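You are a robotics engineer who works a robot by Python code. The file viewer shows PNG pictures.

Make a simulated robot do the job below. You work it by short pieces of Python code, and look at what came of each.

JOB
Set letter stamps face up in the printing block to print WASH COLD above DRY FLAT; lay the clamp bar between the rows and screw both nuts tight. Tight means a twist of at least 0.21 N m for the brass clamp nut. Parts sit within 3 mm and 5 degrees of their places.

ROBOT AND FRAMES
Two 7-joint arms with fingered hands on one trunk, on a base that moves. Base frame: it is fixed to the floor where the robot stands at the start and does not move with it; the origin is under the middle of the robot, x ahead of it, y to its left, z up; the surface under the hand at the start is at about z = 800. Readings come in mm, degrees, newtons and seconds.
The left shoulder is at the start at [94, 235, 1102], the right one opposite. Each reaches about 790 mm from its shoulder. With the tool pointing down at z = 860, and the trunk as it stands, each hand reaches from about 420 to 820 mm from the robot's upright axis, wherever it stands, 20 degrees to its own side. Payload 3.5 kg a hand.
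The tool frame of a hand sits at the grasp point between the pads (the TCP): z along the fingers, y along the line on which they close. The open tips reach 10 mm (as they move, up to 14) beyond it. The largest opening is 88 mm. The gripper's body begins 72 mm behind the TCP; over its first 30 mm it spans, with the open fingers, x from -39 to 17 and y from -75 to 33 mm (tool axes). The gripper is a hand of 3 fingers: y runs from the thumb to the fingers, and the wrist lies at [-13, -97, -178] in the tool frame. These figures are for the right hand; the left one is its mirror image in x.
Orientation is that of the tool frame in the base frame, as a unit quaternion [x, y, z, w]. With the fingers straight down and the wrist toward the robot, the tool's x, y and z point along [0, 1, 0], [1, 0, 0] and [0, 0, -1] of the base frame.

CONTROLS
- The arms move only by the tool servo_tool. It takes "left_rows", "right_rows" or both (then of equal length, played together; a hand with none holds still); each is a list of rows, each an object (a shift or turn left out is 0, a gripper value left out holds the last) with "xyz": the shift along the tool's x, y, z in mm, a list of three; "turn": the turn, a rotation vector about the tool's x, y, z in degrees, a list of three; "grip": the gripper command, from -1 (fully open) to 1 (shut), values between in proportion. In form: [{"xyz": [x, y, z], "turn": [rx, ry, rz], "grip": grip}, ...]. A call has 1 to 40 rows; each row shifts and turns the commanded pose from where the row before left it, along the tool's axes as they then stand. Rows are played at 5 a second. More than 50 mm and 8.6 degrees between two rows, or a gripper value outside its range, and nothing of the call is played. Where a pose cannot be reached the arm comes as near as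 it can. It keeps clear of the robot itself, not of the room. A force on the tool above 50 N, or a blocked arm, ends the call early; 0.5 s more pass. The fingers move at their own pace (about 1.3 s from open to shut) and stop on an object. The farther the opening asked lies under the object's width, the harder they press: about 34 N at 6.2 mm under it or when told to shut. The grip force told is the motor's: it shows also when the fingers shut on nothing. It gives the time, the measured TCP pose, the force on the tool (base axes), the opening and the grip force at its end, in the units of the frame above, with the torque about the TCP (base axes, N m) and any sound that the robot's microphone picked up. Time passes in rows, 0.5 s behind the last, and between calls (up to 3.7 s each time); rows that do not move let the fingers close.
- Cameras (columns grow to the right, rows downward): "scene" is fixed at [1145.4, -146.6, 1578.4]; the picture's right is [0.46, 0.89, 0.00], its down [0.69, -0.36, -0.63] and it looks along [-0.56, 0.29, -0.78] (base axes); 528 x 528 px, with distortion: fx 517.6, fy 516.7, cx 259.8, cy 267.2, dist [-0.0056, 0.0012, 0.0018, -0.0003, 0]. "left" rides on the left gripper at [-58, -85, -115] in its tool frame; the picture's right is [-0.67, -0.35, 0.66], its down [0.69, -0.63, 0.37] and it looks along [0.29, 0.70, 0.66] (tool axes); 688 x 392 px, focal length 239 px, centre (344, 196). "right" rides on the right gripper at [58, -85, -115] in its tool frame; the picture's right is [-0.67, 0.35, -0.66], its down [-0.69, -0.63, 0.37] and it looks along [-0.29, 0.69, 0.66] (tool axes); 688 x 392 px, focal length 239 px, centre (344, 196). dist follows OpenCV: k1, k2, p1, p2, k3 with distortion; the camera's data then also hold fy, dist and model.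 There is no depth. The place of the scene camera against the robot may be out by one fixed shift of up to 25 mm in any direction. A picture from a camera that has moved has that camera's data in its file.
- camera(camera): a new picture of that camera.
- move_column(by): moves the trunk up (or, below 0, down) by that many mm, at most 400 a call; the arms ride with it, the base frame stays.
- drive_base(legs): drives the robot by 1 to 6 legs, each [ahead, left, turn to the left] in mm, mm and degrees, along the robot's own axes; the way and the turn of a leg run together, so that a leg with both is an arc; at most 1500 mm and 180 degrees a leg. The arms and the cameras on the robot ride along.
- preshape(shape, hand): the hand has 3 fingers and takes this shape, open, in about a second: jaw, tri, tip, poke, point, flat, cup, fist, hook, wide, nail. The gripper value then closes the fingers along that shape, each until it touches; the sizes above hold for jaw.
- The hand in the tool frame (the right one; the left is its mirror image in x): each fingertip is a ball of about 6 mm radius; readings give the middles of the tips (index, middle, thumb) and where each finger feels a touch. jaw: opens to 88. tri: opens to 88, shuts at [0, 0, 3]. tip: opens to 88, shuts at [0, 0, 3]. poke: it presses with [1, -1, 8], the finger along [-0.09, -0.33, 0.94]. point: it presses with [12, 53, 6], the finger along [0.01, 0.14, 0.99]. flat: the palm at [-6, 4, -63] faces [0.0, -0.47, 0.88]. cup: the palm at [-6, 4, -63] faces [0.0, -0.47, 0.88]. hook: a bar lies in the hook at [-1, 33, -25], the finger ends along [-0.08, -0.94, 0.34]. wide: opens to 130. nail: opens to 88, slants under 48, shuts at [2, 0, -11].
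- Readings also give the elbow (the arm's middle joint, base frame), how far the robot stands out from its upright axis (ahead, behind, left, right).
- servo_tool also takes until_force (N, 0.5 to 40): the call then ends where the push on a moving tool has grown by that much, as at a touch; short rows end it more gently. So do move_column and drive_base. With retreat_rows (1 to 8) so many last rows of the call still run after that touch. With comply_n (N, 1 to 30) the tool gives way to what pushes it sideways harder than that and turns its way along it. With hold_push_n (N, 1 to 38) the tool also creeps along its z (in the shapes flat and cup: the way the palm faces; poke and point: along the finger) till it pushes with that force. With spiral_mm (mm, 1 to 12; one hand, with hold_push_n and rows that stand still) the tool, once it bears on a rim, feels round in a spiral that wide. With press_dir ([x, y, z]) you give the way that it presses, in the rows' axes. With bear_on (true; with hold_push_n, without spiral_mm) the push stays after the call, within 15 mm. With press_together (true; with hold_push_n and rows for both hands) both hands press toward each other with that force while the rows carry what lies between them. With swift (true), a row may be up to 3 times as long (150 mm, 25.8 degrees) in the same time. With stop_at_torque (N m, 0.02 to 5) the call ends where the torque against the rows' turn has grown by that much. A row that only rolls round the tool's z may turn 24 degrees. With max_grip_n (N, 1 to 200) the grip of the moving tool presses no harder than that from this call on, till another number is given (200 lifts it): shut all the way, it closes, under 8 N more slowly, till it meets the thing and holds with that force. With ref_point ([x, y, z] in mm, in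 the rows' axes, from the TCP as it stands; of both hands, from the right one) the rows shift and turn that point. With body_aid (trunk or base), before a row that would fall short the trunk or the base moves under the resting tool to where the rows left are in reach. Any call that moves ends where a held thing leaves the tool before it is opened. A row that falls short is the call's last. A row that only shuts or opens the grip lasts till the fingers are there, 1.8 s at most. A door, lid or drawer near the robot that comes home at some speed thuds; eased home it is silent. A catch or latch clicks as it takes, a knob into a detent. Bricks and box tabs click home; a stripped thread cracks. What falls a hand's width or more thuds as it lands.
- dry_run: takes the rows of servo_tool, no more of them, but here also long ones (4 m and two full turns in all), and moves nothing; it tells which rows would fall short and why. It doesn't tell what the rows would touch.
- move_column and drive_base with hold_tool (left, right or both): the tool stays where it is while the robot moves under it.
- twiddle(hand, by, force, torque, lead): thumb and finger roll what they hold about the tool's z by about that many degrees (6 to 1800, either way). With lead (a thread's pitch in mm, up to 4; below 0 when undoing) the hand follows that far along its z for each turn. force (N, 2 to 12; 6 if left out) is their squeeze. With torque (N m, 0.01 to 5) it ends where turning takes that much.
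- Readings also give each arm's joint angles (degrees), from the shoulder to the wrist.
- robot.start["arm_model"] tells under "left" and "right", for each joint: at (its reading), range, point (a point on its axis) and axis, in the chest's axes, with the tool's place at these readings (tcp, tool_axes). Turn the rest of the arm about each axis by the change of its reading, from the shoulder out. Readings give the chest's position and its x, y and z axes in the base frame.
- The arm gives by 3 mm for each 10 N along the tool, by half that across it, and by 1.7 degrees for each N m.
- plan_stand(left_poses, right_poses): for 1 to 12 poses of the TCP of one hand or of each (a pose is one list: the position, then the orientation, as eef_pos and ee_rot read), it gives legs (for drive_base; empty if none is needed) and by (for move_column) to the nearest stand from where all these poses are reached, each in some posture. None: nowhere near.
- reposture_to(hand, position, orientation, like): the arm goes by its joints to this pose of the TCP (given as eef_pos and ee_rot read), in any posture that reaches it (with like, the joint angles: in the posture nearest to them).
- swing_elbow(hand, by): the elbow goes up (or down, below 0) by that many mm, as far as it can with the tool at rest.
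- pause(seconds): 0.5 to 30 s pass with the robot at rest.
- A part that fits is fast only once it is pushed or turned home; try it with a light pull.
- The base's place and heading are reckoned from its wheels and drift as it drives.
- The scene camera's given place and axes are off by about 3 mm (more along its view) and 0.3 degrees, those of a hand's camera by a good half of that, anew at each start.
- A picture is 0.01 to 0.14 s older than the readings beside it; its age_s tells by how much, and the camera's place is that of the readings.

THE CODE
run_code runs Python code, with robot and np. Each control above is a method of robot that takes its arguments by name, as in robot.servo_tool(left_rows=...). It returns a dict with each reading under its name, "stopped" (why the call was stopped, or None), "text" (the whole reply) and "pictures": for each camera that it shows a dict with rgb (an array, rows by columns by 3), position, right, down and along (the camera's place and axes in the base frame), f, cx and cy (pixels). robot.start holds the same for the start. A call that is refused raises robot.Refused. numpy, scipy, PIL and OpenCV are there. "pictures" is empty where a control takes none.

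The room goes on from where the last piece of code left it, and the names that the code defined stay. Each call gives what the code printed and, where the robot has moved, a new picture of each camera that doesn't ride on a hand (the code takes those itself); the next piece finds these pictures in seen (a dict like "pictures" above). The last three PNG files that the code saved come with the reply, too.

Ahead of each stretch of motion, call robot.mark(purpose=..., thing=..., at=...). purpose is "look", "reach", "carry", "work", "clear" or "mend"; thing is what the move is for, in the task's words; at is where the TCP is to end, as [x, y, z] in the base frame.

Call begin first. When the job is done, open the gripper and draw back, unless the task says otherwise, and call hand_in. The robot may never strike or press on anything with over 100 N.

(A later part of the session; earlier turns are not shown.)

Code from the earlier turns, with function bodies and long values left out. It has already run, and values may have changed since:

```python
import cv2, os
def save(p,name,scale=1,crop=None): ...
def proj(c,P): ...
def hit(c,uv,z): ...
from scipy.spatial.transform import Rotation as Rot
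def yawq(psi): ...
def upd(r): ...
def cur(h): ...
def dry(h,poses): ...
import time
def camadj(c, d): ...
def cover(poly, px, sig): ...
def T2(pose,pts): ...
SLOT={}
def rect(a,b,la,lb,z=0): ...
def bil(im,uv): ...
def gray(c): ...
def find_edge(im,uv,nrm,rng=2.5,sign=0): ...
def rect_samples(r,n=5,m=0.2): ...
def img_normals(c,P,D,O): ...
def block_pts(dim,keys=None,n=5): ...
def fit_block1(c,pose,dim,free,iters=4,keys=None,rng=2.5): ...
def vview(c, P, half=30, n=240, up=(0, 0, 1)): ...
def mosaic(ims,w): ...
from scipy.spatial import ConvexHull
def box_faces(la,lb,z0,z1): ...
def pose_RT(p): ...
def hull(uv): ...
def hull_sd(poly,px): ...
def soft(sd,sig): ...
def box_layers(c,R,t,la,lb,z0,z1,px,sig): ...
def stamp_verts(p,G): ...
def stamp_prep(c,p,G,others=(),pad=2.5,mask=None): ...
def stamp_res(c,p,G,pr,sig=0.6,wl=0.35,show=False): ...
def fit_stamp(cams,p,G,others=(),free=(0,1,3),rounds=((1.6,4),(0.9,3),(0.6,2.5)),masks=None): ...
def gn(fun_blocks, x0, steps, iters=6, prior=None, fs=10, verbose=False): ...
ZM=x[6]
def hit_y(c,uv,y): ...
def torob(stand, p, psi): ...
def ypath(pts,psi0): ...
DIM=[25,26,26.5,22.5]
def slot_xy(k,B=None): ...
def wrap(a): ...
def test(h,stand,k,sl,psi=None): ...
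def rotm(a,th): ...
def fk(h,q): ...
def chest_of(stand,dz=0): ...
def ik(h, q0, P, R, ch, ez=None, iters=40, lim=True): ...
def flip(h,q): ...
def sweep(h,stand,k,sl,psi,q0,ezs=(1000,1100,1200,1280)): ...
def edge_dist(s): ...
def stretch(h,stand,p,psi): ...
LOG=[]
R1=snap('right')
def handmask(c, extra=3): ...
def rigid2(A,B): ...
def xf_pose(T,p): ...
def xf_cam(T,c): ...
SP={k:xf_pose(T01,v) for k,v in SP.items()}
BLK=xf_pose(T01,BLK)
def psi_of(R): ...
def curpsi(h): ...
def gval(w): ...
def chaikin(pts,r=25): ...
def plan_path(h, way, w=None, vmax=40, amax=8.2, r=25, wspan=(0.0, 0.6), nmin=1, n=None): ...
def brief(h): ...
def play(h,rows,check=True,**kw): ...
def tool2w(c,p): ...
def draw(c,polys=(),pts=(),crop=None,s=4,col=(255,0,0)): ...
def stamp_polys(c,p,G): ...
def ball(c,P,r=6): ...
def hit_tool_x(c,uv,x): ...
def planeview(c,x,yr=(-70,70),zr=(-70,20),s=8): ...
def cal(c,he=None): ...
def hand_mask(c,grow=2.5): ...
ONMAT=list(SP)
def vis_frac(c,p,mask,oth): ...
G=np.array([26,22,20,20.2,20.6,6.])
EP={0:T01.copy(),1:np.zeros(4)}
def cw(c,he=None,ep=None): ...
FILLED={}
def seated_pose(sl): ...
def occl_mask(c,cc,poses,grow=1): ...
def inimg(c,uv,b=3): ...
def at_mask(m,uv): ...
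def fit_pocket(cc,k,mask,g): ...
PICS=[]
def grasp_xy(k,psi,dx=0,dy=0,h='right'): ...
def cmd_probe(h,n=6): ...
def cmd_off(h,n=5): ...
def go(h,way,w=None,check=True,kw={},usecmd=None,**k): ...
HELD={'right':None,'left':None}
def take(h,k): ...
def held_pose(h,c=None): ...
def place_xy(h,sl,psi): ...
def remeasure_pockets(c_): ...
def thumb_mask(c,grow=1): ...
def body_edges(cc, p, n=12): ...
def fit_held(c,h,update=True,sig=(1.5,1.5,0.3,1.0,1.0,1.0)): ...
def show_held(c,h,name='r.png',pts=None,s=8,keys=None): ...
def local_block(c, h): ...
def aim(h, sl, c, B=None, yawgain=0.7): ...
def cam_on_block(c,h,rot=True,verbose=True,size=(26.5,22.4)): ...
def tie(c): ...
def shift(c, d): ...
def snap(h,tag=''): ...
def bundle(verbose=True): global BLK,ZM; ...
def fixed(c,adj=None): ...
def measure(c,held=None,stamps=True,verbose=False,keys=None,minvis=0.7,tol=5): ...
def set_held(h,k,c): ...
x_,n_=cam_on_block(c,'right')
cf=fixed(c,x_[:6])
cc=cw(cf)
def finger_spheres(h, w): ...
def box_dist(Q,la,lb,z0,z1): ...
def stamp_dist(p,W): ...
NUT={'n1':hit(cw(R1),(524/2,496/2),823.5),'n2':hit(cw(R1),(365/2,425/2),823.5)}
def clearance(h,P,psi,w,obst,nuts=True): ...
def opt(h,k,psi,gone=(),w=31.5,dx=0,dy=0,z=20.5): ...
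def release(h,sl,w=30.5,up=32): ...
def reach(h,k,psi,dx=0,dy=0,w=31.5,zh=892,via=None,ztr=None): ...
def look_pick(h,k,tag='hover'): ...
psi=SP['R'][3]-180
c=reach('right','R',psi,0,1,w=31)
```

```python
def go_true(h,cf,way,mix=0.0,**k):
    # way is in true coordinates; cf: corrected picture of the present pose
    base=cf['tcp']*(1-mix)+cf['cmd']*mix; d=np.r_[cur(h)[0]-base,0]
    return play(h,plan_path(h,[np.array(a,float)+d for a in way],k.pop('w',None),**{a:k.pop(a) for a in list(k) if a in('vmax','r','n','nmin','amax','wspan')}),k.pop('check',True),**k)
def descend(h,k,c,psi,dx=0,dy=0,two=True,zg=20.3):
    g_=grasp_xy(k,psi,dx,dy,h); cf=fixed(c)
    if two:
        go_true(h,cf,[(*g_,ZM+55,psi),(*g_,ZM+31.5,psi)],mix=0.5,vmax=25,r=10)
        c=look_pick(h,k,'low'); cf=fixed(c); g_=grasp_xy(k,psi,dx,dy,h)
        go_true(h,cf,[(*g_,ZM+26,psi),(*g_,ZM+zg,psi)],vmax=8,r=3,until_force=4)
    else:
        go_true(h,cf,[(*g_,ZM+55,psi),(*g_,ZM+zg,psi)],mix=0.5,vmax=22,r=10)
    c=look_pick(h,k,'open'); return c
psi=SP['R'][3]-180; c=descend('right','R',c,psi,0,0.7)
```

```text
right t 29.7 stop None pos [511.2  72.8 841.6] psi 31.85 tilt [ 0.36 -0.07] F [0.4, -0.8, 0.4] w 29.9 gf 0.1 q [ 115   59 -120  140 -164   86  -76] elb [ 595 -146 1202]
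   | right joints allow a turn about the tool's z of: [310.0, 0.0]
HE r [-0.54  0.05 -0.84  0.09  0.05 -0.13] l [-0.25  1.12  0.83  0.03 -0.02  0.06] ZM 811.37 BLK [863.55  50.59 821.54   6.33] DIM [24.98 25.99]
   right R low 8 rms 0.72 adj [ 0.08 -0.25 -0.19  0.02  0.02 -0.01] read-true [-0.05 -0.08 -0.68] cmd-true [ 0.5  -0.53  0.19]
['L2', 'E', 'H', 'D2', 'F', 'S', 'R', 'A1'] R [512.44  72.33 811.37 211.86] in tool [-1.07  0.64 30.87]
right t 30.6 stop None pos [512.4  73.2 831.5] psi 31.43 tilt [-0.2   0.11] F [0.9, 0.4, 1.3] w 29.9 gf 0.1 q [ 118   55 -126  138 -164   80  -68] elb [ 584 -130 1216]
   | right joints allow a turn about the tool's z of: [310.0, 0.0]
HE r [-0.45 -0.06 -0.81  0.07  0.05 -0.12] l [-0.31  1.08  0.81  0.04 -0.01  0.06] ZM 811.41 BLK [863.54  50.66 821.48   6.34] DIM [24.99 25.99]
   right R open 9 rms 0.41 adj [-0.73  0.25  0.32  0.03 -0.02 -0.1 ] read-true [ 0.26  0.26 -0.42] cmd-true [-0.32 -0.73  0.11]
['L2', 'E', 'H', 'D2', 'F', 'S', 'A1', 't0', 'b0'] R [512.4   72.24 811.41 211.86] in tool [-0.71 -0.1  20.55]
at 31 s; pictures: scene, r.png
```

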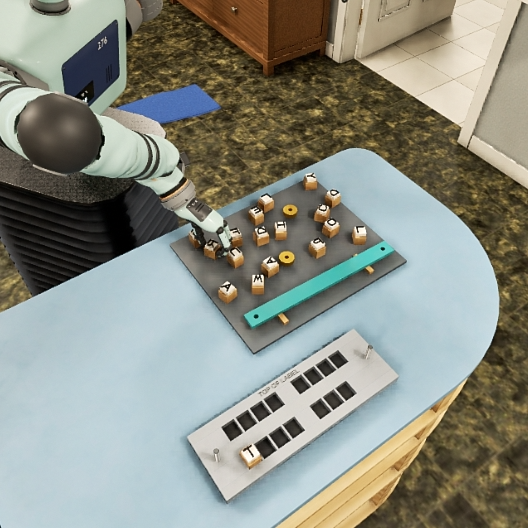

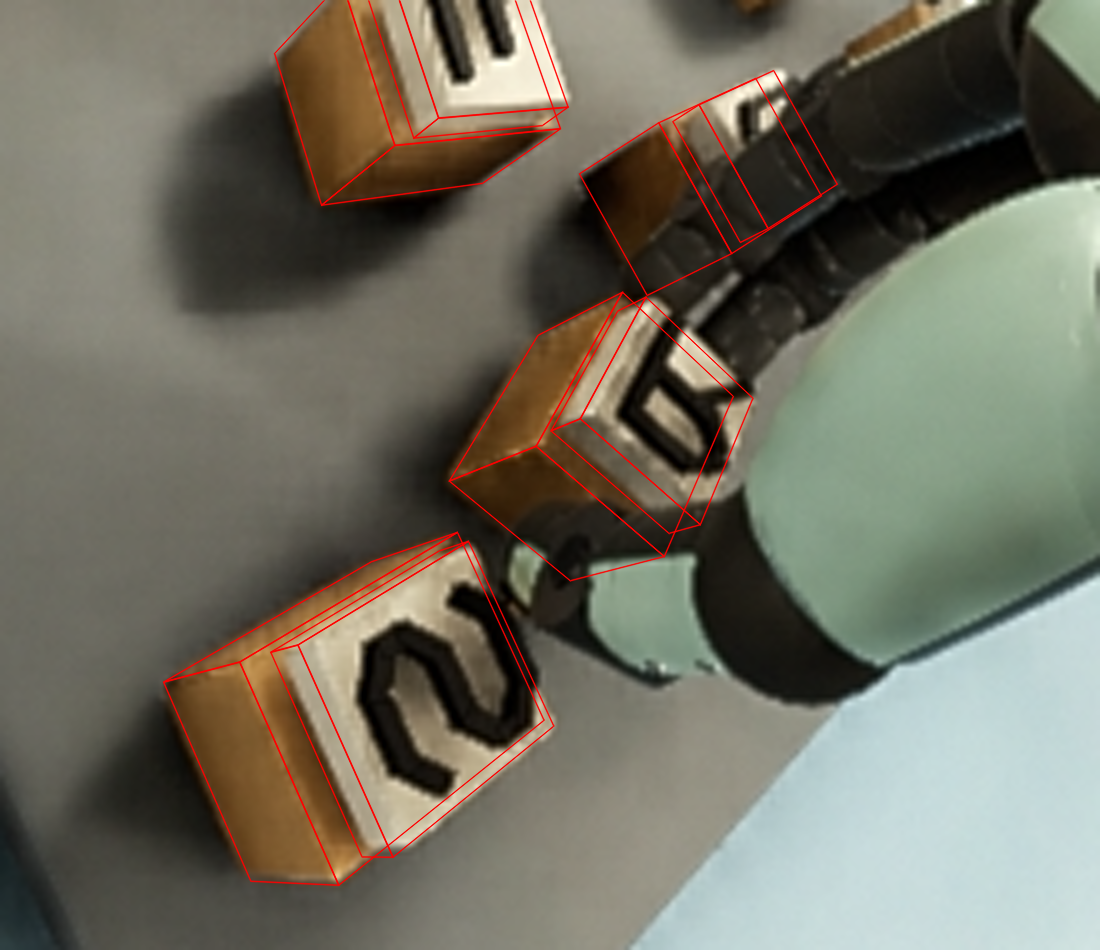

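```python
def shut(h,k,c):
    r=play(h,[{'grip':1}],check=False,max_grip_n=15)
    set_held(h,k,c); ONMAT.remove(k)
    c2=snap(h,k+' shut'); return c2
cO=c; c2=shut('right','R',c)
# joint fit of shape: stamps free per picture in x,y ; z tied
data=[]
for l in PICS:
    if l['tag'] in ('T low','T open','R hover','R low','R open','T hover'):
        cc=cw(fixed(l)); m=hand_mask(l,1); on=[j for j in SP if j!='T' or l['tag'][0]=='T']
        for o in l['obs']:
            if o[0]=='s' and o[4]<235: data.append((l['tag'],o[1],cc,m,[SP[j] for j in on if j!=o[1]]))
ks=sorted({d[1] for d in data}); print(len(data),ks)
x=np.r_[G,ZM,np.concatenate([SP[k][[0,1,3]] for k in ks])]
for rnd in range(2):
    blocks=[]
    for tag,k,cc,m,oth in data:
        j=7+3*ks.index(k); pr=stamp_prep(cc,np.array([x[j],x[j+1],x[6],x[j+2]]),x[:6],oth,3.5,m)
        def fn(x,j=j,pr=pr,cc=cc): return stamp_res(cc,np.array([x[j],x[j+1],x[6],x[j+2]]),x[:6],pr,1.0,wl=0.6)
        blocks.append((fn,list(range(7))+[j,j+1,j+2]))
    x=gn(blocks,x,np.full(len(x),0.03),5); print(np.round(x[:7],2))
xg=x.copy()
cc=cw(fixed(cO)); j=7+3*ks.index('S'); save(draw(cc,stamp_polys(cc,[x[j],x[j+1],x[6],x[j+2]],x[:6]),crop=(215,245,330,355),s=9),'r.png')
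```

```text
right t 31.8 stop None pos [512.5  72.8 831.5] psi 31.43 tilt [-0.2   0.11] F [-0.5, -0.3, 0.2] w 21.8 gf 15.2 q [ 118   55 -126  138 -164   80  -68] elb [ 584 -130 1216]
   | left_mean force: [0.0, 0.07, -0.21] | right_mean force: [-0.03, 0.03, 0.14] | right_touch: [[5.0, 13.0, 3.0], [-9.5, 12.3, 2.9], [0.3, -12.9, 2.3]] | right joints allow a turn about the tool's z of: [310.0, 0.0]
in tool at grasp [-0.71 -0.1  20.55]
23 ['D2', 'E', 'F', 'H', 'L2', 'R', 'S', 'T']
[ 25.94  22.    19.37  19.68  20.41   7.1  811.28]
[ 26.    21.97  19.18  18.8   20.02   8.08 811.3 ]
at 32 s; pictures: scene, r.png
```

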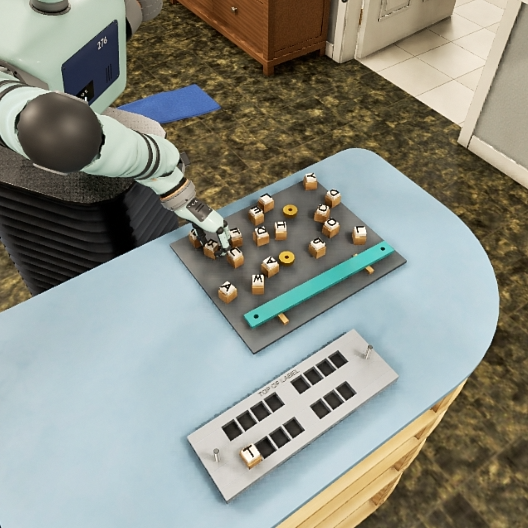

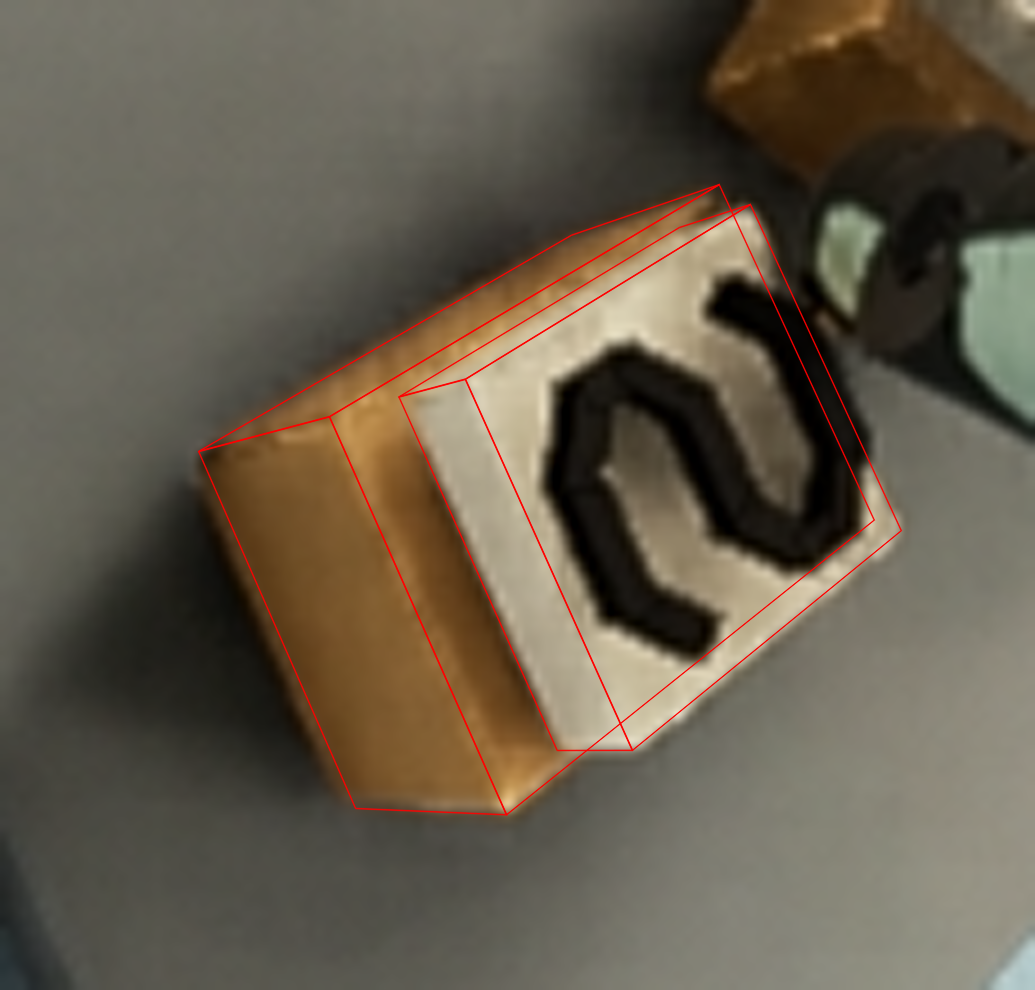

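```python
G=np.array([26,22,19.6,18.3,20,8.])
def stamp_dist(p,W):
    R,t=pose_RT(p[:4]); Q=(W-t)@R
    return np.minimum.reduce([box_dist(Q,26,22,0,20),box_dist(Q,18.3,20,20,28),box_dist(Q,16,13,28,30)])
Hsave=dict(HELD['right'])
for tag in ('T shut','T over b7','T rim'):
    l=[l for l in LOG if l['tag']==tag][0]; HELD['right']=dict(k='T',p=np.array([-0.5,0,20.5]),R=Hsave['R']); fit_held(l,'right',sig=(1.5,1.5,0.05,.7,.7,.7))
for l in (cO,c2):
    HELD['right']=dict(Hsave); fit_held(l,'right',sig=(1.5,1.5,0.05,.7,.7,.7))
HELD['right']=dict(Hsave)
def carry(h,sl,psi=None,ztr=888,via=None,hov=7):
    psi=BLK[3] if psi is None else psi
    t_=place_xy(h,sl,psi); P,R=cur(h); zt=BLK[2]+HELD[h]['p'][2]
    robot.mark(purpose='carry',thing='letter stamp '+HELD[h]['k'][0],at=[float(t_[0]),float(t_[1]),float(zt-10)])
    way=[(P[0],P[1],ztr,curpsi(h))]+(via or [])+[(*t_,ztr,psi),(*t_,zt+hov,psi)]
    rows=plan_carry(h,way); play(h,rows)
    return look_place(h,sl)
def plan_carry(h,way):
    off=np.r_[cmd_off(h),0]; way=[np.array(a,float)-off for a in way]
    last=way[-1]; way[-1]=last+[0,0,14,0]
    return plan_path(h,way,r=22)[:]+[{'xyz':[0,0,9]},{'xyz':[0,0,5]}]
def look_place(h,sl,update=True):
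    c=snap(h,HELD[h]['k']+' at '+sl); x_,n_=cam_on_block(c,h); cf=fixed(c,x_[:6]); p,pts=fit_held(cf,h,update=update,sig=(1.5,1.5,0.05,.7,.7,.7)); a=aim(h,sl,cf); show_held(cf,h,pts=pts); cf['aim']=a
    print('   cmd-true',np.round(cf['cmd']-cf['tcp'],2)); return cf
cf=carry('right','b1')
```

```text
held: change [ 0.   -0.98 -0.   -1.09 -1.7  -0.06] n 43 rms 0.18 in tool [-0.17 -0.92 20.5 ] yaw-psi 179.56 tilt [-1.42  0.15]
held: change [-1.   -0.14 -0.   -1.79 -1.22 -0.06] n 44 rms 0.23 in tool [-0.52 -1.01 20.5 ] yaw-psi 178.85 tilt [-1.03  0.02]
held: change [-1.34 -0.02 -0.   -0.77 -1.79 -0.22] n 43 rms 0.25 in tool [-0.36 -1.33 20.5 ] yaw-psi 179.88 tilt [-1.49 -0.11]
held: change [-0.91  0.08 -0.   -0.54 -1.2  -0.03] n 41 rms 0.14 in tool [-0.17 -0.83 20.55] yaw-psi -179.90 tilt [-1.18 -0.07]
held: change [-1.18  0.18 -0.   -1.85 -0.88  0.02] n 40 rms 0.17 in tool [ 0.06 -1.01 20.55] yaw-psi 178.79 tilt [-0.81 -0.  ]
right t 35.8 stop None pos [883.  106.1 849.1] psi 6.32 tilt [0.16 0.01] F [-0.5, -0.1, 0.0] w 21.2 gf 15.1 q [ 102   50 -118   50 -104   51 -126] elb [ 598 -113 1135]
   | right_touch: [[5.1, 13.2, 3.6], [-9.3, 12.9, 3.3], [0.1, -13.1, 2.8]] | right joints allow a turn about the tool's z of: [30.0, -30.0]
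cam adj [-0.83 -0.26  0.11 -0.01 -0.01 -0.06  0.03  0.08] n 235 rms 0.12
held: change [-1.58  1.05 -0.   -1.66 -1.8  -0.18] n 44 rms 0.22 in tool [ 0.5  -1.55 20.55] yaw-psi 178.98 tilt [-1.68 -0.05]
foot - pocket [-1.73  2.37] yaw err -1.12 foot over rim 8.5
   cmd-true [ 0.02 -1.18 -1.48]
at 36 s; pictures: scene, r.png
```

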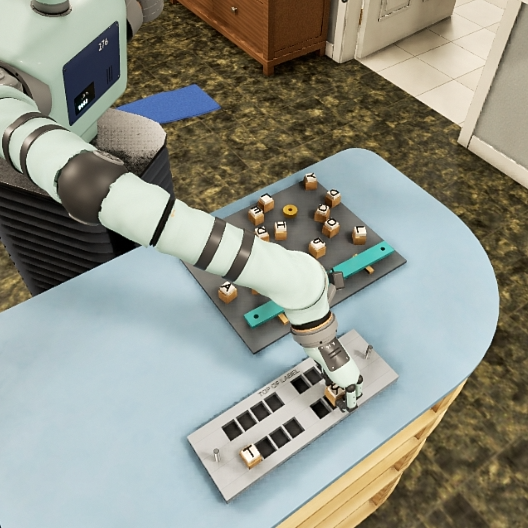

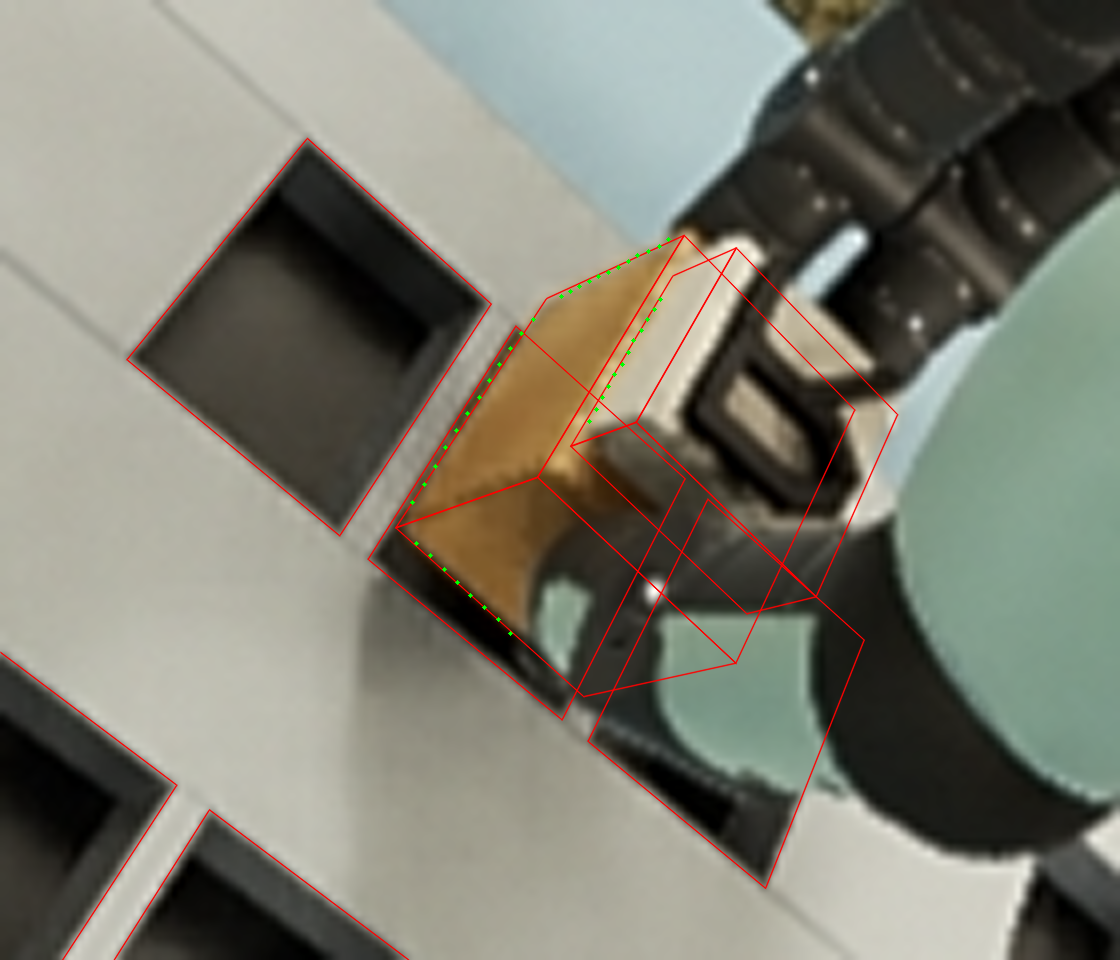

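```python
ZB=0.95
def set_held(h,k,c):
    cf=fixed(c); HELD[h]=dict(k=k,p=cf['R'].inv().apply(SP[k][:3]-cf['tcp'])+[0,0,ZB],R=cf['R'].inv()*Rot.from_euler('z',SP[k][3],degrees=True)); print('in tool at grasp',np.round(HELD[h]['p'],2))
HELD['right']['p']+=[-0.45,0.7,ZB]; fit_held(cf,'right',sig=(1.5,1.5,0.05,.7,.7,.7)); cf['aim']=aim('right','b1',cf)
def to_rim(h,sl,cf,over=1.5):
    a=cf['aim']; go_true(h,cf,[(a[0],a[1],a[2]+over,a[3])],n=3,check=False); return look_place(h,sl)
cf=to_rim('right','b1',cf)
```

```text
held: change [-0.24  0.2  -0.   -0.21 -0.39 -0.33] n 44 rms 0.19 in tool [ 0.27 -1.07 21.5 ] yaw-psi 178.77 tilt [-2.07 -0.38]
foot - pocket [-1.22  2.2 ] yaw err -1.33 foot over rim 7.6
right t 36.7 stop None pos [882.9 104.6 842.3] psi 7.22 tilt [0. 0.] F [0.2, 0.4, -0.7] w 21.2 gf 14.8 q [ 101   50 -118   50 -104   50 -126] elb [ 600 -115 1133]
   | right_touch: [[4.4, 12.7, 2.4], [-9.0, 12.5, 2.7], [-0.2, -12.9, 2.5]] | right joints allow a turn about the tool's z of: [30.0, -30.0]
cam adj [-0.39 -0.17  0.35 -0.07 -0.03 -0.02  0.05  0.1 ] n 228 rms 0.12
held: change [ 0.03  0.05 -0.   -0.08 -0.3  -0.4 ] n 44 rms 0.24 in tool [ 0.32 -1.04 21.5 ] yaw-psi 178.70 tilt [-2.28 -0.87]
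foot - pocket [-0.34 -0.8 ] yaw err -0.51 foot over rim 1.5
   cmd-true [ 0.29 -0.47 -1.35]
at 37 s; pictures: scene, r.png
```

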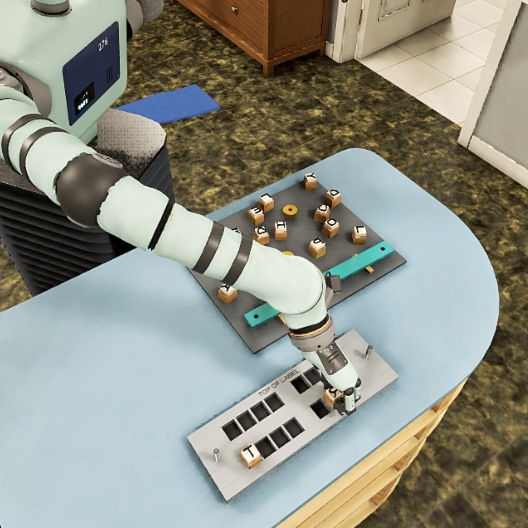

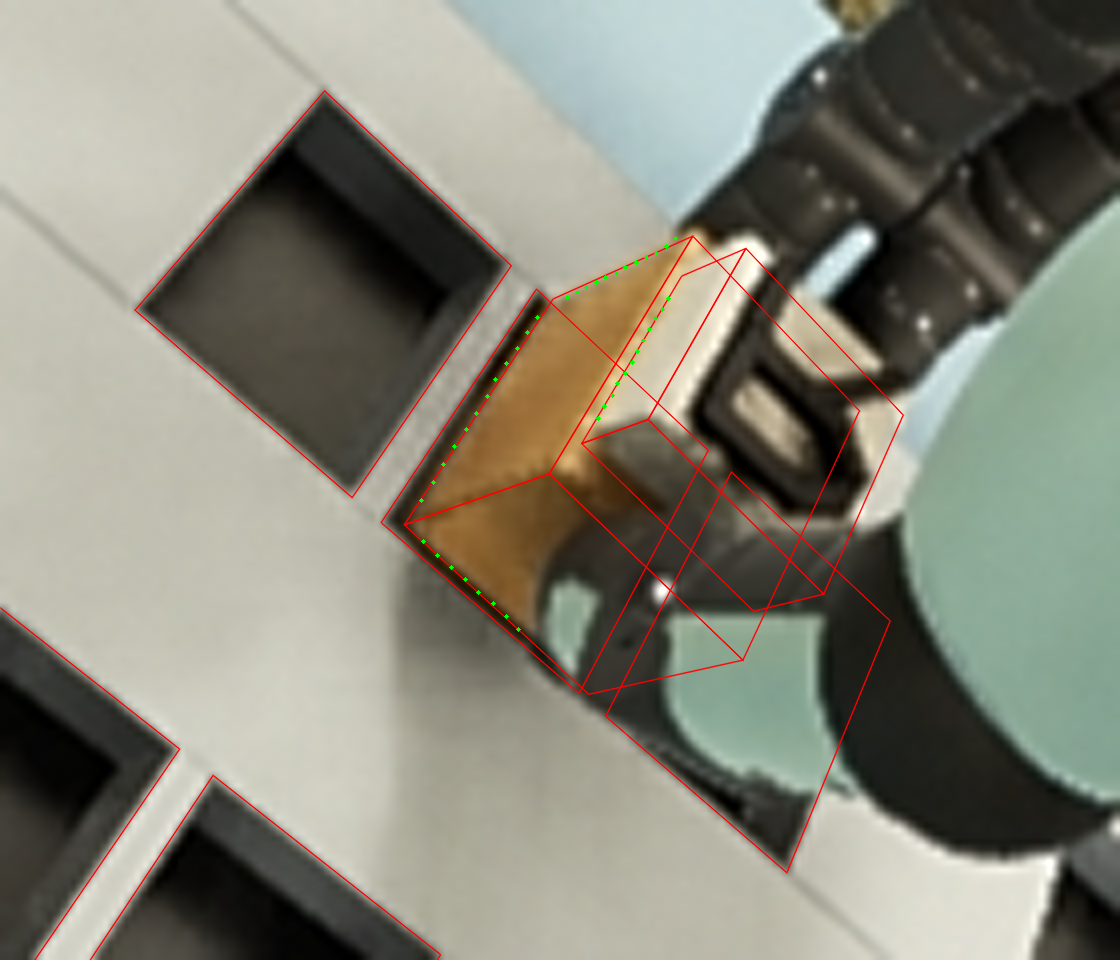

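```python
def fit_held0(c,h):
    H=HELD[h]
    if 'p0' not in H: H['p0']=H['p'].copy(); H['R0']=H['R']
    H['p']=H['p0'].copy(); H['R']=H['R0']; return fit_held(c,h,sig=(1.5,1.5,0.05,.8,.6,.6))
def look_place(h,sl,inside=False):
    c=snap(h,HELD[h]['k']+' at '+sl); x_,n_=cam_on_block(c,h,verbose=False); cf=fixed(c,x_[:6]); pts=None
    if held_pose(h,cf)[2]-BLK[2]>-1.5: p,pts=fit_held0(cf,h)
    cf['aim']=aim(h,sl,cf); cf['over']=held_pose(h,cf)[2]-BLK[2]; show_held(cf,h,pts=pts)
    print('   n',n_,'adj',np.round(x_[:3],2),'cmd-true',np.round(cf['cmd']-cf['tcp'],2)); return cf
def push_in(h,sl,cf,gain=1.2,extra=0.0,nstill=9):
    d=np.r_[cf['aim'][:2]-cf['tcp'][:2],0]; n=np.linalg.norm(d); d=d*gain+(d/n*extra if n>0.3 else 0); dt=cur(h)[1].inv().apply(d); dt[2]=0
    dpsi=cf['aim'][3]-curpsi(h); row={'xyz':[float(v) for v in dt/2],'turn':[0,0,float(-dpsi/2)]}
    play(h,[row,row]+[{}]*nstill,check=False,hold_push_n=3); return look_place(h,sl)
HELD['right']['p0']=np.array([-0.7,-0.1,21.5]); HELD['right']['R0']=Hsave['R']
cf=push_in('right','b1',cf)
```

```text
right t 39.2 stop None pos [884.  103.2 832.4] psi 7.70 tilt [0. 0.] F [-0.5, -0.3, 2.0] w 21.0 gf 14.6 q [ 100   49 -118   48 -104   48 -127] elb [ 601 -112 1123]
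   | left_mean force: [-0.14, -0.09, 0.05] | right_mean force: [-0.04, 0.16, 0.29] | right_touch: [[6.0, 12.9, 2.4], [-8.6, 11.7, 3.7], [0.4, -14.0, 1.8]] | right joints allow a turn about the tool's z of: [30.0, -20.0]
foot - pocket [0.02 0.1 ] yaw err -0.02 foot over rim -9.3
   n 218 adj [ 0.4  -0.86 -0.55] cmd-true [ 0.31 -0.44 -2.61]
at 39 s; pictures: scene, r.png
```

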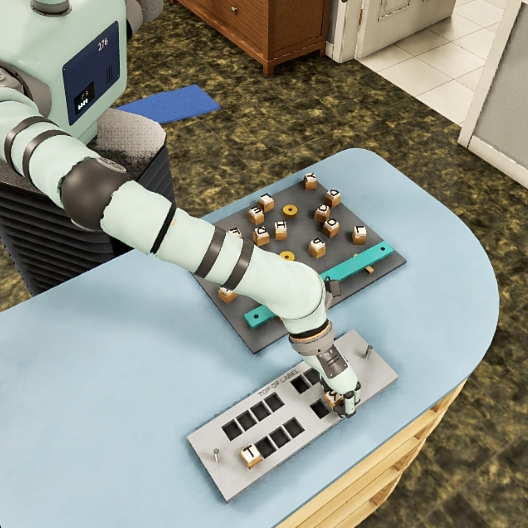

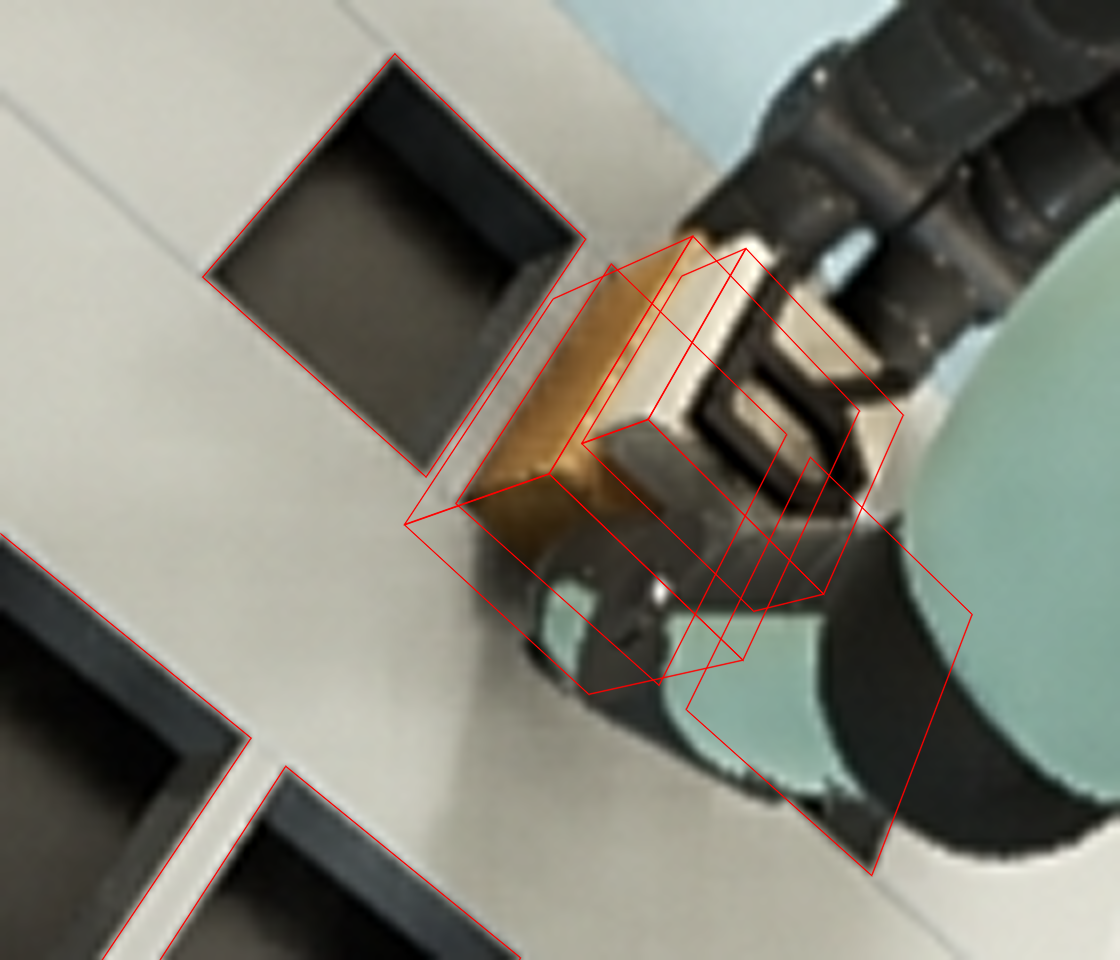

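```python
c=release('right','b1')
def best_grip(h,k,psi,w=30,verbose=True):
    out=[]
    for dx in (-2,-1,0,1,2):
        for dy in (-1,-.5,0,.5,1):
            o=opt(h,k,psi,(),w,dx,dy,z=20.5); cl=min(list(o.values())+[5]); out.append((min(cl,3.)-0.35*abs(dx)-0.6*abs(dy),dx,dy,cl))
    out.sort(reverse=True)
    if verbose: print(k,'grip',out[0][1:])
    return out[0][1:]
psi=SP['F'][3]-180; dx,dy,cl=best_grip('right','F',psi)
c=reach('right','F',psi,dx,dy,w=31)
```

```text
right t 41.0 stop None pos [883.9 103.6 863.5] psi 7.70 tilt [0. 0.] F [-0.4, 0.5, 0.4] w 29.4 gf 0.1 q [ 103   51 -118   51 -104   51 -128] elb [ 599 -117 1142]
   | right joints allow a turn about the tool's z of: [30.0, -20.0]
F grip (-2, 0.5, 1.6)
right t 44.6 stop None pos [505.6 129.5 891.9] psi -4.37 tilt [-0.41 -0.07] F [0.8, 0.8, -0.4] w 29.8 gf 0.1 q [ 130   40 -118  121 -126   92  -58] elb [ 530  -56 1262]
   | right joints allow a turn about the tool's z of: [240.0, -110.0]
   cmd-meas before [-0.07  1.11 -0.33] err [-0.67  2.3  -0.1  -0.04]
HE r [-0.34 -0.01 -0.82  0.1   0.03 -0.11] l [-0.38  0.96  0.82  0.04 -0.01  0.08] ZM 811.51 BLK [863.57  50.75 821.44   6.35] DIM [24.98 25.99]
   right F hover 17 rms 2.37 adj [ 0.21 -0.32 -1.23 -0.02  0.04 -0.07] read-true [-0.57  0.64 -1.28] cmd-true [ 0.38 -1.23  0.05]
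['C', 'P', 'L2', 'E', 'H', 'D2', 'F', 'S', 'U', 'A1', 'W', 't0', 't1', 't3', 't5', 'b4', 'b5'] F [506.47 124.09 811.51 175.46] in tool [-4.4   1.17 81.64]
at 45 s; pictures: scene, l.png, r.png
```

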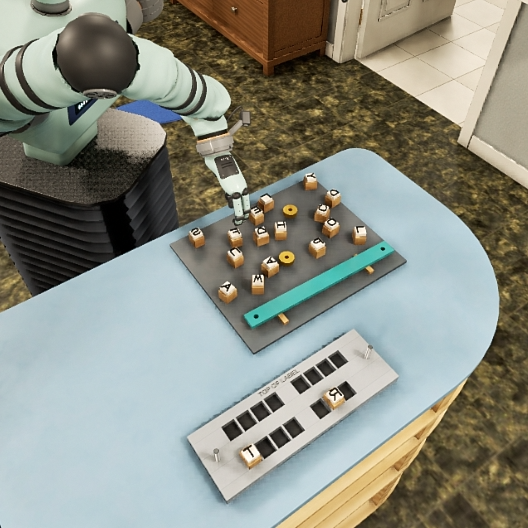

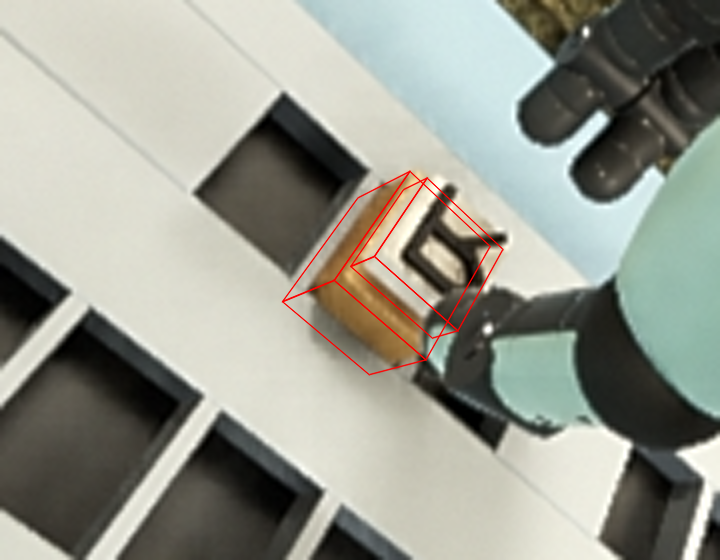

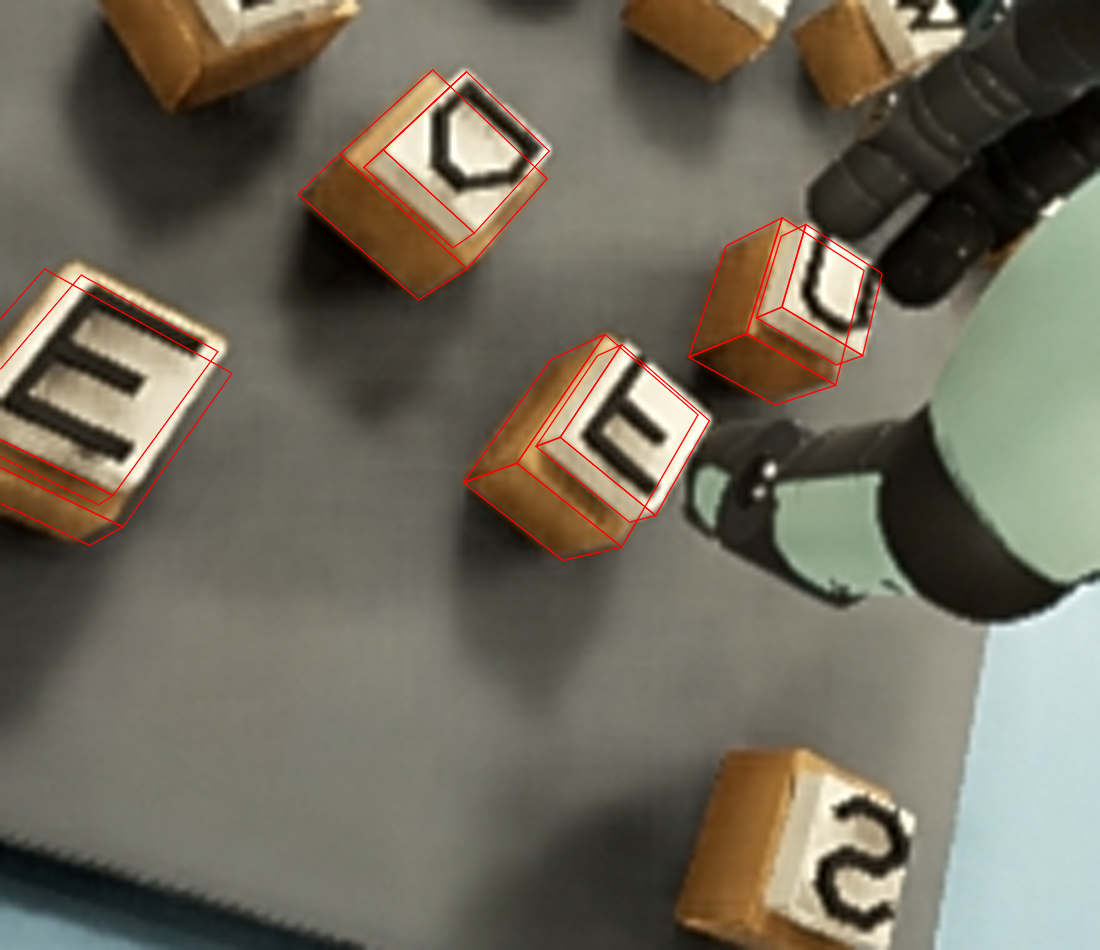

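```python
SP['E'][3]-=90
keep_on=list(ONMAT); keep_f=dict(FILLED); t=time.time()
def filt(c):
    if c['tag'] not in ('start',''): c['obs']=[o for o in c['obs'] if o[0]=='s' or o[4]<300]
for l in PICS:
    tag=l['tag']; pk=[o for o in l['obs'] if o[0]=='p']
    if tag in ('T over b7','T rim'): continue
    ONMAT[:]=keep_on+(['R'] if tag[:1]!='F' else [])+(['T'] if tag[:1] not in ('F','R') else [])
    measure(l); l['obs']=[o for o in l['obs'] if o[0]=='s']+pk; filt(l)
ONMAT[:]=keep_on
bundle(20); print(time.time()-t)
_measure=measure
def measure(c,**k): _measure(c,**k); filt(c); return c['obs']
print({k:np.round(v[[0,1,3]],1).tolist() for k,v in SP.items()})
psi=SP['F'][3]-180; dx,dy,cl=best_grip('right','F',psi)
```

```text
HE r [-0.55  0.07 -0.84  0.11  0.05 -0.17] l [-0.12  0.93  0.84  0.03 -0.05  0.08] ZM 811.39 BLK [863.46  50.56 821.55   6.37] DIM [24.97 25.99]
   left start 33 rms 0.79 adj [ 0.13  0.29 -0.14  0.03  0.   -0.  ] read-true [-0.76  0.57  0.93] cmd-true 
   right start 24 rms 0.60 adj [-0.49 -0.25  0.1  -0.02 -0.06  0.04] read-true [ 0.08 -0.51 -0.98] cmd-true 
   left  5 rms 1.04 adj [-0.64  0.42  0.14 -0.04 -0.03 -0.02] read-true [-0.98  1.06 -0.32] cmd-true 
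   right  23 rms 1.17 adj [-0.09 -0.86  0.4  -0.05 -0.03 -0.1 ] read-true [-0.92  0.57  0.17] cmd-true 
   right T hover 6 rms 0.77 adj [-0.43  0.2  -0.31 -0.06  0.05  0.  ] read-true [-0.3   0.92  0.25] cmd-true 
   right T low 5 rms 0.66 adj [ 0.02  0.64 -0.04  0.01  0.01  0.02] read-true [-0.27 -0.34 -0.73] cmd-true 
   right T open 1 rms 0.02 adj [-0.01 -0.26 -0.37 -0.    0.   -0.  ] read-true [ 0.03 -0.39 -0.65] cmd-true 
   right T over b7 10 rms 0.24 adj [-0.4  -0.54 -0.08 -0.02 -0.02 -0.04] read-true [-0.56 -0.48 -1.47] cmd-true 
   right T shut 1 rms 0.04 adj [-0.08 -0.21 -0.36 -0.    0.    0.  ] read-true [ 0.09 -0.37 -0.59] cmd-true 
   right T rim 9 rms 0.34 adj [ 0.33 -0.06 -0.8  -0.01 -0.    0.03] read-true [-0.38 -0.39  0.3 ] cmd-true 
   right R hover 11 rms 0.64 adj [-0.6   0.54 -0.54 -0.    0.05  0.03] read-true [-0.55  0.88 -0.01] cmd-true [ 0.45 -0.87 -0.77]
   right R low 8 rms 0.73 adj [ 0.16 -0.35 -0.19 -0.01  0.03  0.05] read-true [-0.14  0.02 -0.68] cmd-true [ 0.42 -0.44  0.19]
   right R open 6 rms 0.51 adj [-0.39  0.25  0.16 -0.01  0.01  0.02] read-true [-0.08  0.26 -0.26] cmd-true [-0.67 -0.72  0.27]
   right F hover 11 rms 2.22 adj [ 0.03 -0.42 -1.29  0.01 -0.    0.02] read-true [-0.39  0.74 -1.22] cmd-true [ 0.57 -1.13  0.11]
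55.41985034942627
{'Y': [438.0, 342.0, 70.4], 'D1': [504.9, 354.8, 103.1], 'C': [532.8, 310.5, 38.3], 'O': [575.3, 303.0, 7.7], 'L1': [619.4, 342.4, -25.3], 'P': [606.3, 251.8, -85.8], 'L2': [449.8, 225.1, -82.3], 'E': [472.5, 189.6, 4.6], 'H': [532.1, 212.3, 67.7], 'D2': [527.8, 171.0, 84.0], 'T': [462.7, 128.7, -70.0], 'F': [506.7, 124.1, 175.0], 'S': [469.7, 58.0, 4.0], 'R': [512.3, 72.3, 212.0], 'U': [551.9, 101.4, 8.3], 'A1': [604.2, 148.3, -81.1], 'W': [629.2, 108.7, -29.3], 'A2': [618.8, 52.2, 106.5]}
F grip (-2, 1, 1.5)
at 45 s; pictures: none, as the robot has not moved
```

```python
def resid(c):
    cc=cw(fixed(c))
    for o in c['obs']:
        if o[0]=='s': print('  ',o[1],np.round(hit(cc,o[2],ZM+14)[:2]-SP[o[1]][:2],2),'yaw %.1f'%(o[3]+EP[c['epoch']][3]-SP[o[1]][3]),round(o[4]))
resid(c); print(); resid(R1)
cc=cw(fixed(c)); save(draw(cc,sum([stamp_polys(cc,SP[j],G) for j in ONMAT if (SP[j][:3]-cc['position'])@cc['along']>40],[]),crop=(0,0,400,392),s=3),'r.png')
```

```text
C [0.18 0.18] yaw 0.1 254
   P [ 1.4  -1.65] yaw -0.9 275
   L2 [-0.07  0.04] yaw 0.2 203
   E [0.04 0.04] yaw 1.5 204
   H [-1.93 -1.07] yaw -4.0 227
   D2 [0.3  0.07] yaw 1.6 225
   F [ 0.13 -0.03] yaw -1.6 226
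   S [ 0.03 -0.08] yaw 0.2 245
   U [0.44 0.01] yaw -1.0 253
   A1 [-0.03  0.34] yaw -0.1 271
   W [-0.01  0.18] yaw -0.0 297

   Y [0.06 0.05] yaw -0.5 454
   D1 [ 0.13 -0.23] yaw -0.1 469
   C [-0.09  0.3 ] yaw -1.0 457
   O [-2.99 -1.21] yaw 2.3 468
   L1 [0.45 1.22] yaw 0.1 499
   P [-0.99 -2.16] yaw -0.9 464
   L2 [-0.07  0.48] yaw 0.4 416
   E [0.32 0.24] yaw 0.9 412
   H [-0.47 -0.81] yaw -0.2 429
   D2 [0.03 0.33] yaw -0.1 422
   F [0.42 0.13] yaw -0.0 416
   S [ 0.05 -0.28] yaw -0.2 416
   U [-0.24  0.33] yaw 1.1 430
   A1 [0.   0.21] yaw 3.8 448
   W [-0.27 -0.23] yaw 0.3 460
   R [0.29 0.22] yaw 1.1 422
   T [-0.18  0.  ] yaw 0.4 408
at 45 s; pictures: r.png
```

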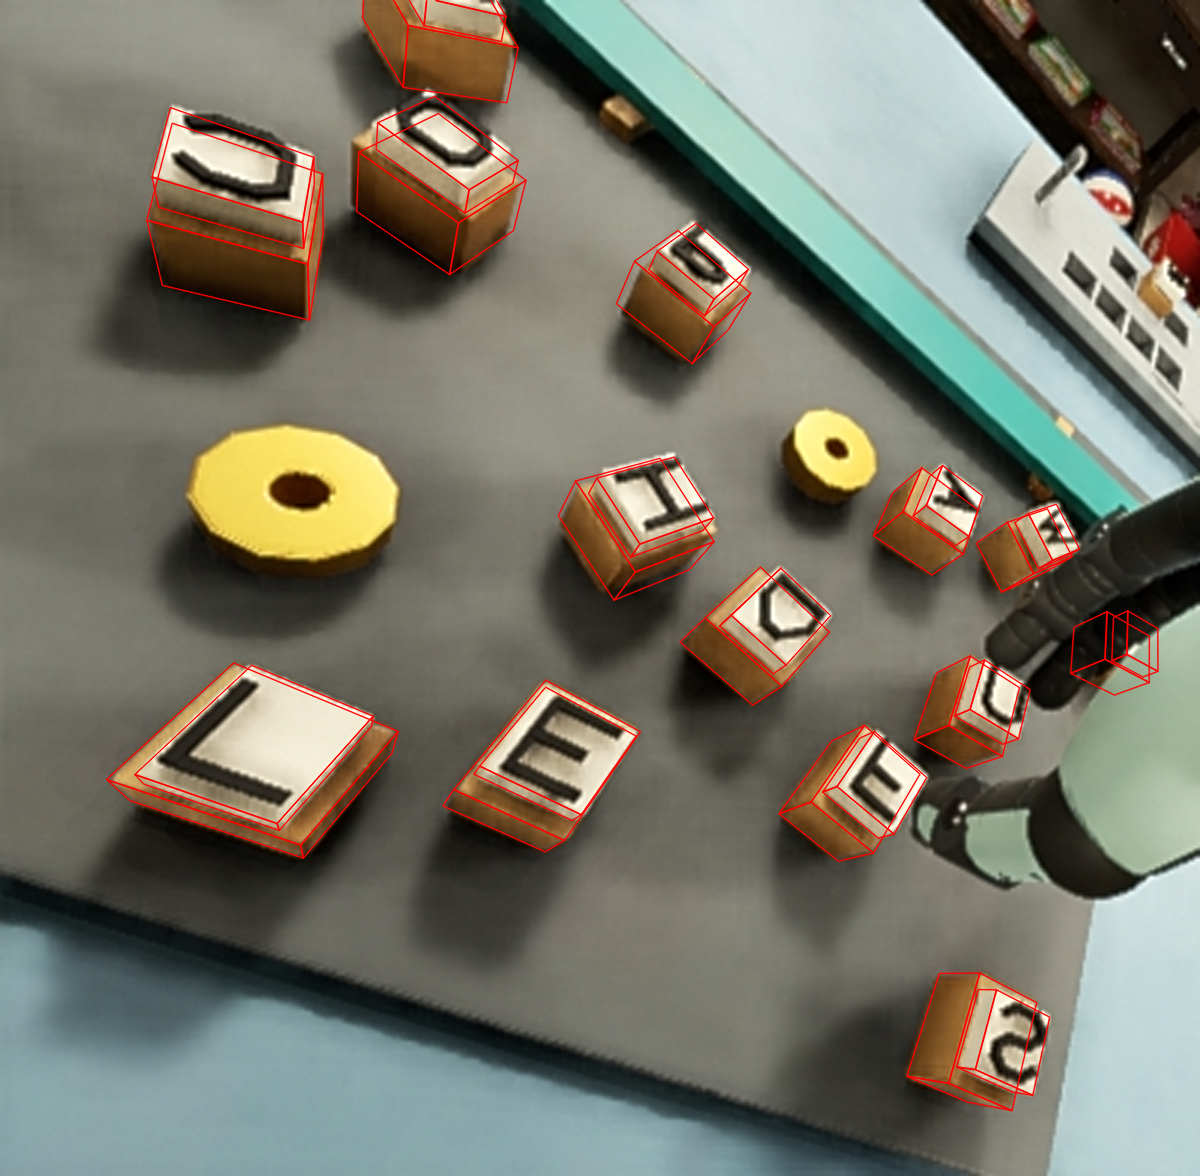

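```python
cams=[(cw(fixed(l)),hand_mask(l,1)) for l in PICS if l['tag'] in ('F hover','R hover','R low','') or (l['tag']=='start' and l['hand']=='left')]
ALT={}
for k in ONMAT:
    oth=[SP[j] for j in SP if j!=k and j in ONMAT]; use=[(cc,m) for cc,m in cams if vis_frac(cc,SP[k],m,oth)>0.85]; out=[]
    for d in (0,90):
        p,e=fit_stamp([u[0] for u in use],SP[k]+[0,0,0,d],G,oth,masks=[u[1] for u in use],rounds=((1.5,4),(1.,3))); out.append((np.round(p[[0,1,3]],1).tolist(),round(e,2)))
    ALT[k]=out; print(k,len(use),out)
def glyph_view(cc,p,z=None,half=16,s=6):
    n=2*half*s; t=(np.arange(n)+.5)/s-half; A,B=np.meshgrid(-t,-t,indexing='ij'); z=p[2]+29 if z is None else z
    P=T2([p[0],p[1],z,p[3]],np.stack([A,B,0*A],-1)); uv=proj(cc,P).astype(np.float32); return cv2.remap(cc['rgb'],uv[...,0],uv[...,1],cv2.INTER_CUBIC)
ims=[]
for k in ONMAT:
    oth=[SP[j] for j in SP if j!=k and j in ONMAT]; best=None
    for cc,m in cams:
        if vis_frac(cc,SP[k],m,oth)>0.85:
            q=ConvexHull(proj(cc,T2(SP[k],rect(0,0,18,20,28)))).volume*((cc['position'][2]-840)/np.linalg.norm(cc['position']-SP[k][:3]))**3
            if best is None or q>best[0]: best=(q,cc)
    im=glyph_view(best[1],SP[k]).copy(); cv2.putText(im,k,(3,16),0,0.6,(255,0,0),2); ims.append(im)
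save(mosaic(ims,6),'s.png')
```

```text
Y 3 [([438.0, 342.0, 70.2], np.float64(5.56)), ([438.8, 341.1, 158.8], np.float64(7.9))]
D1 3 [([504.8, 355.1, 103.1], np.float64(5.82)), ([503.0, 354.3, 193.2], np.float64(7.5))]
C 5 [([532.8, 310.5, 38.6], np.float64(6.75)), ([535.2, 310.4, 126.2], np.float64(10.46))]
O 5 [([575.4, 304.2, 9.8], np.float64(10.1)), ([575.7, 304.7, 102.1], np.float64(7.81))]
L1 4 [([619.1, 342.6, -25.4], np.float64(8.37)), ([619.2, 343.0, 70.6], np.float64(9.47))]
P 6 [([606.3, 252.1, -83.6], np.float64(9.51)), ([606.3, 251.2, 5.9], np.float64(8.0))]
L2 5 [([449.8, 225.1, -82.3], np.float64(7.58)), ([449.6, 224.4, 7.1], np.float64(12.6))]
E 5 [([472.5, 189.6, 5.2], np.float64(7.42)), ([471.2, 189.1, 92.8], np.float64(11.36))]
H 5 [([531.7, 212.0, 67.7], np.float64(8.83)), ([532.9, 212.3, 155.9], np.float64(5.91))]
D2 5 [([527.9, 171.1, 84.9], np.float64(5.27)), ([529.5, 171.6, 178.7], np.float64(8.99))]
F 5 [([506.7, 124.2, 174.2], np.float64(6.22)), ([507.1, 124.6, 264.0], np.float64(9.44))]
S 5 [([469.6, 57.9, 3.9], np.float64(6.41)), ([467.9, 58.3, 93.6], np.float64(11.29))]
U 4 [([552.0, 101.4, 8.5], np.float64(5.34)), ([551.2, 101.7, 97.3], np.float64(7.59))]
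A1 5 [([604.2, 148.4, -80.3], np.float64(6.21)), ([605.5, 148.6, 8.0], np.float64(8.51))]
W 3 [([629.3, 108.7, -29.0], np.float64(5.98)), ([627.1, 108.3, 56.4], np.float64(8.42))]
A2 1 [([618.5, 52.3, 107.1], np.float64(5.71)), ([616.2, 53.6, 195.0], np.float64(6.94))]
at 45 s; pictures: s.png
```

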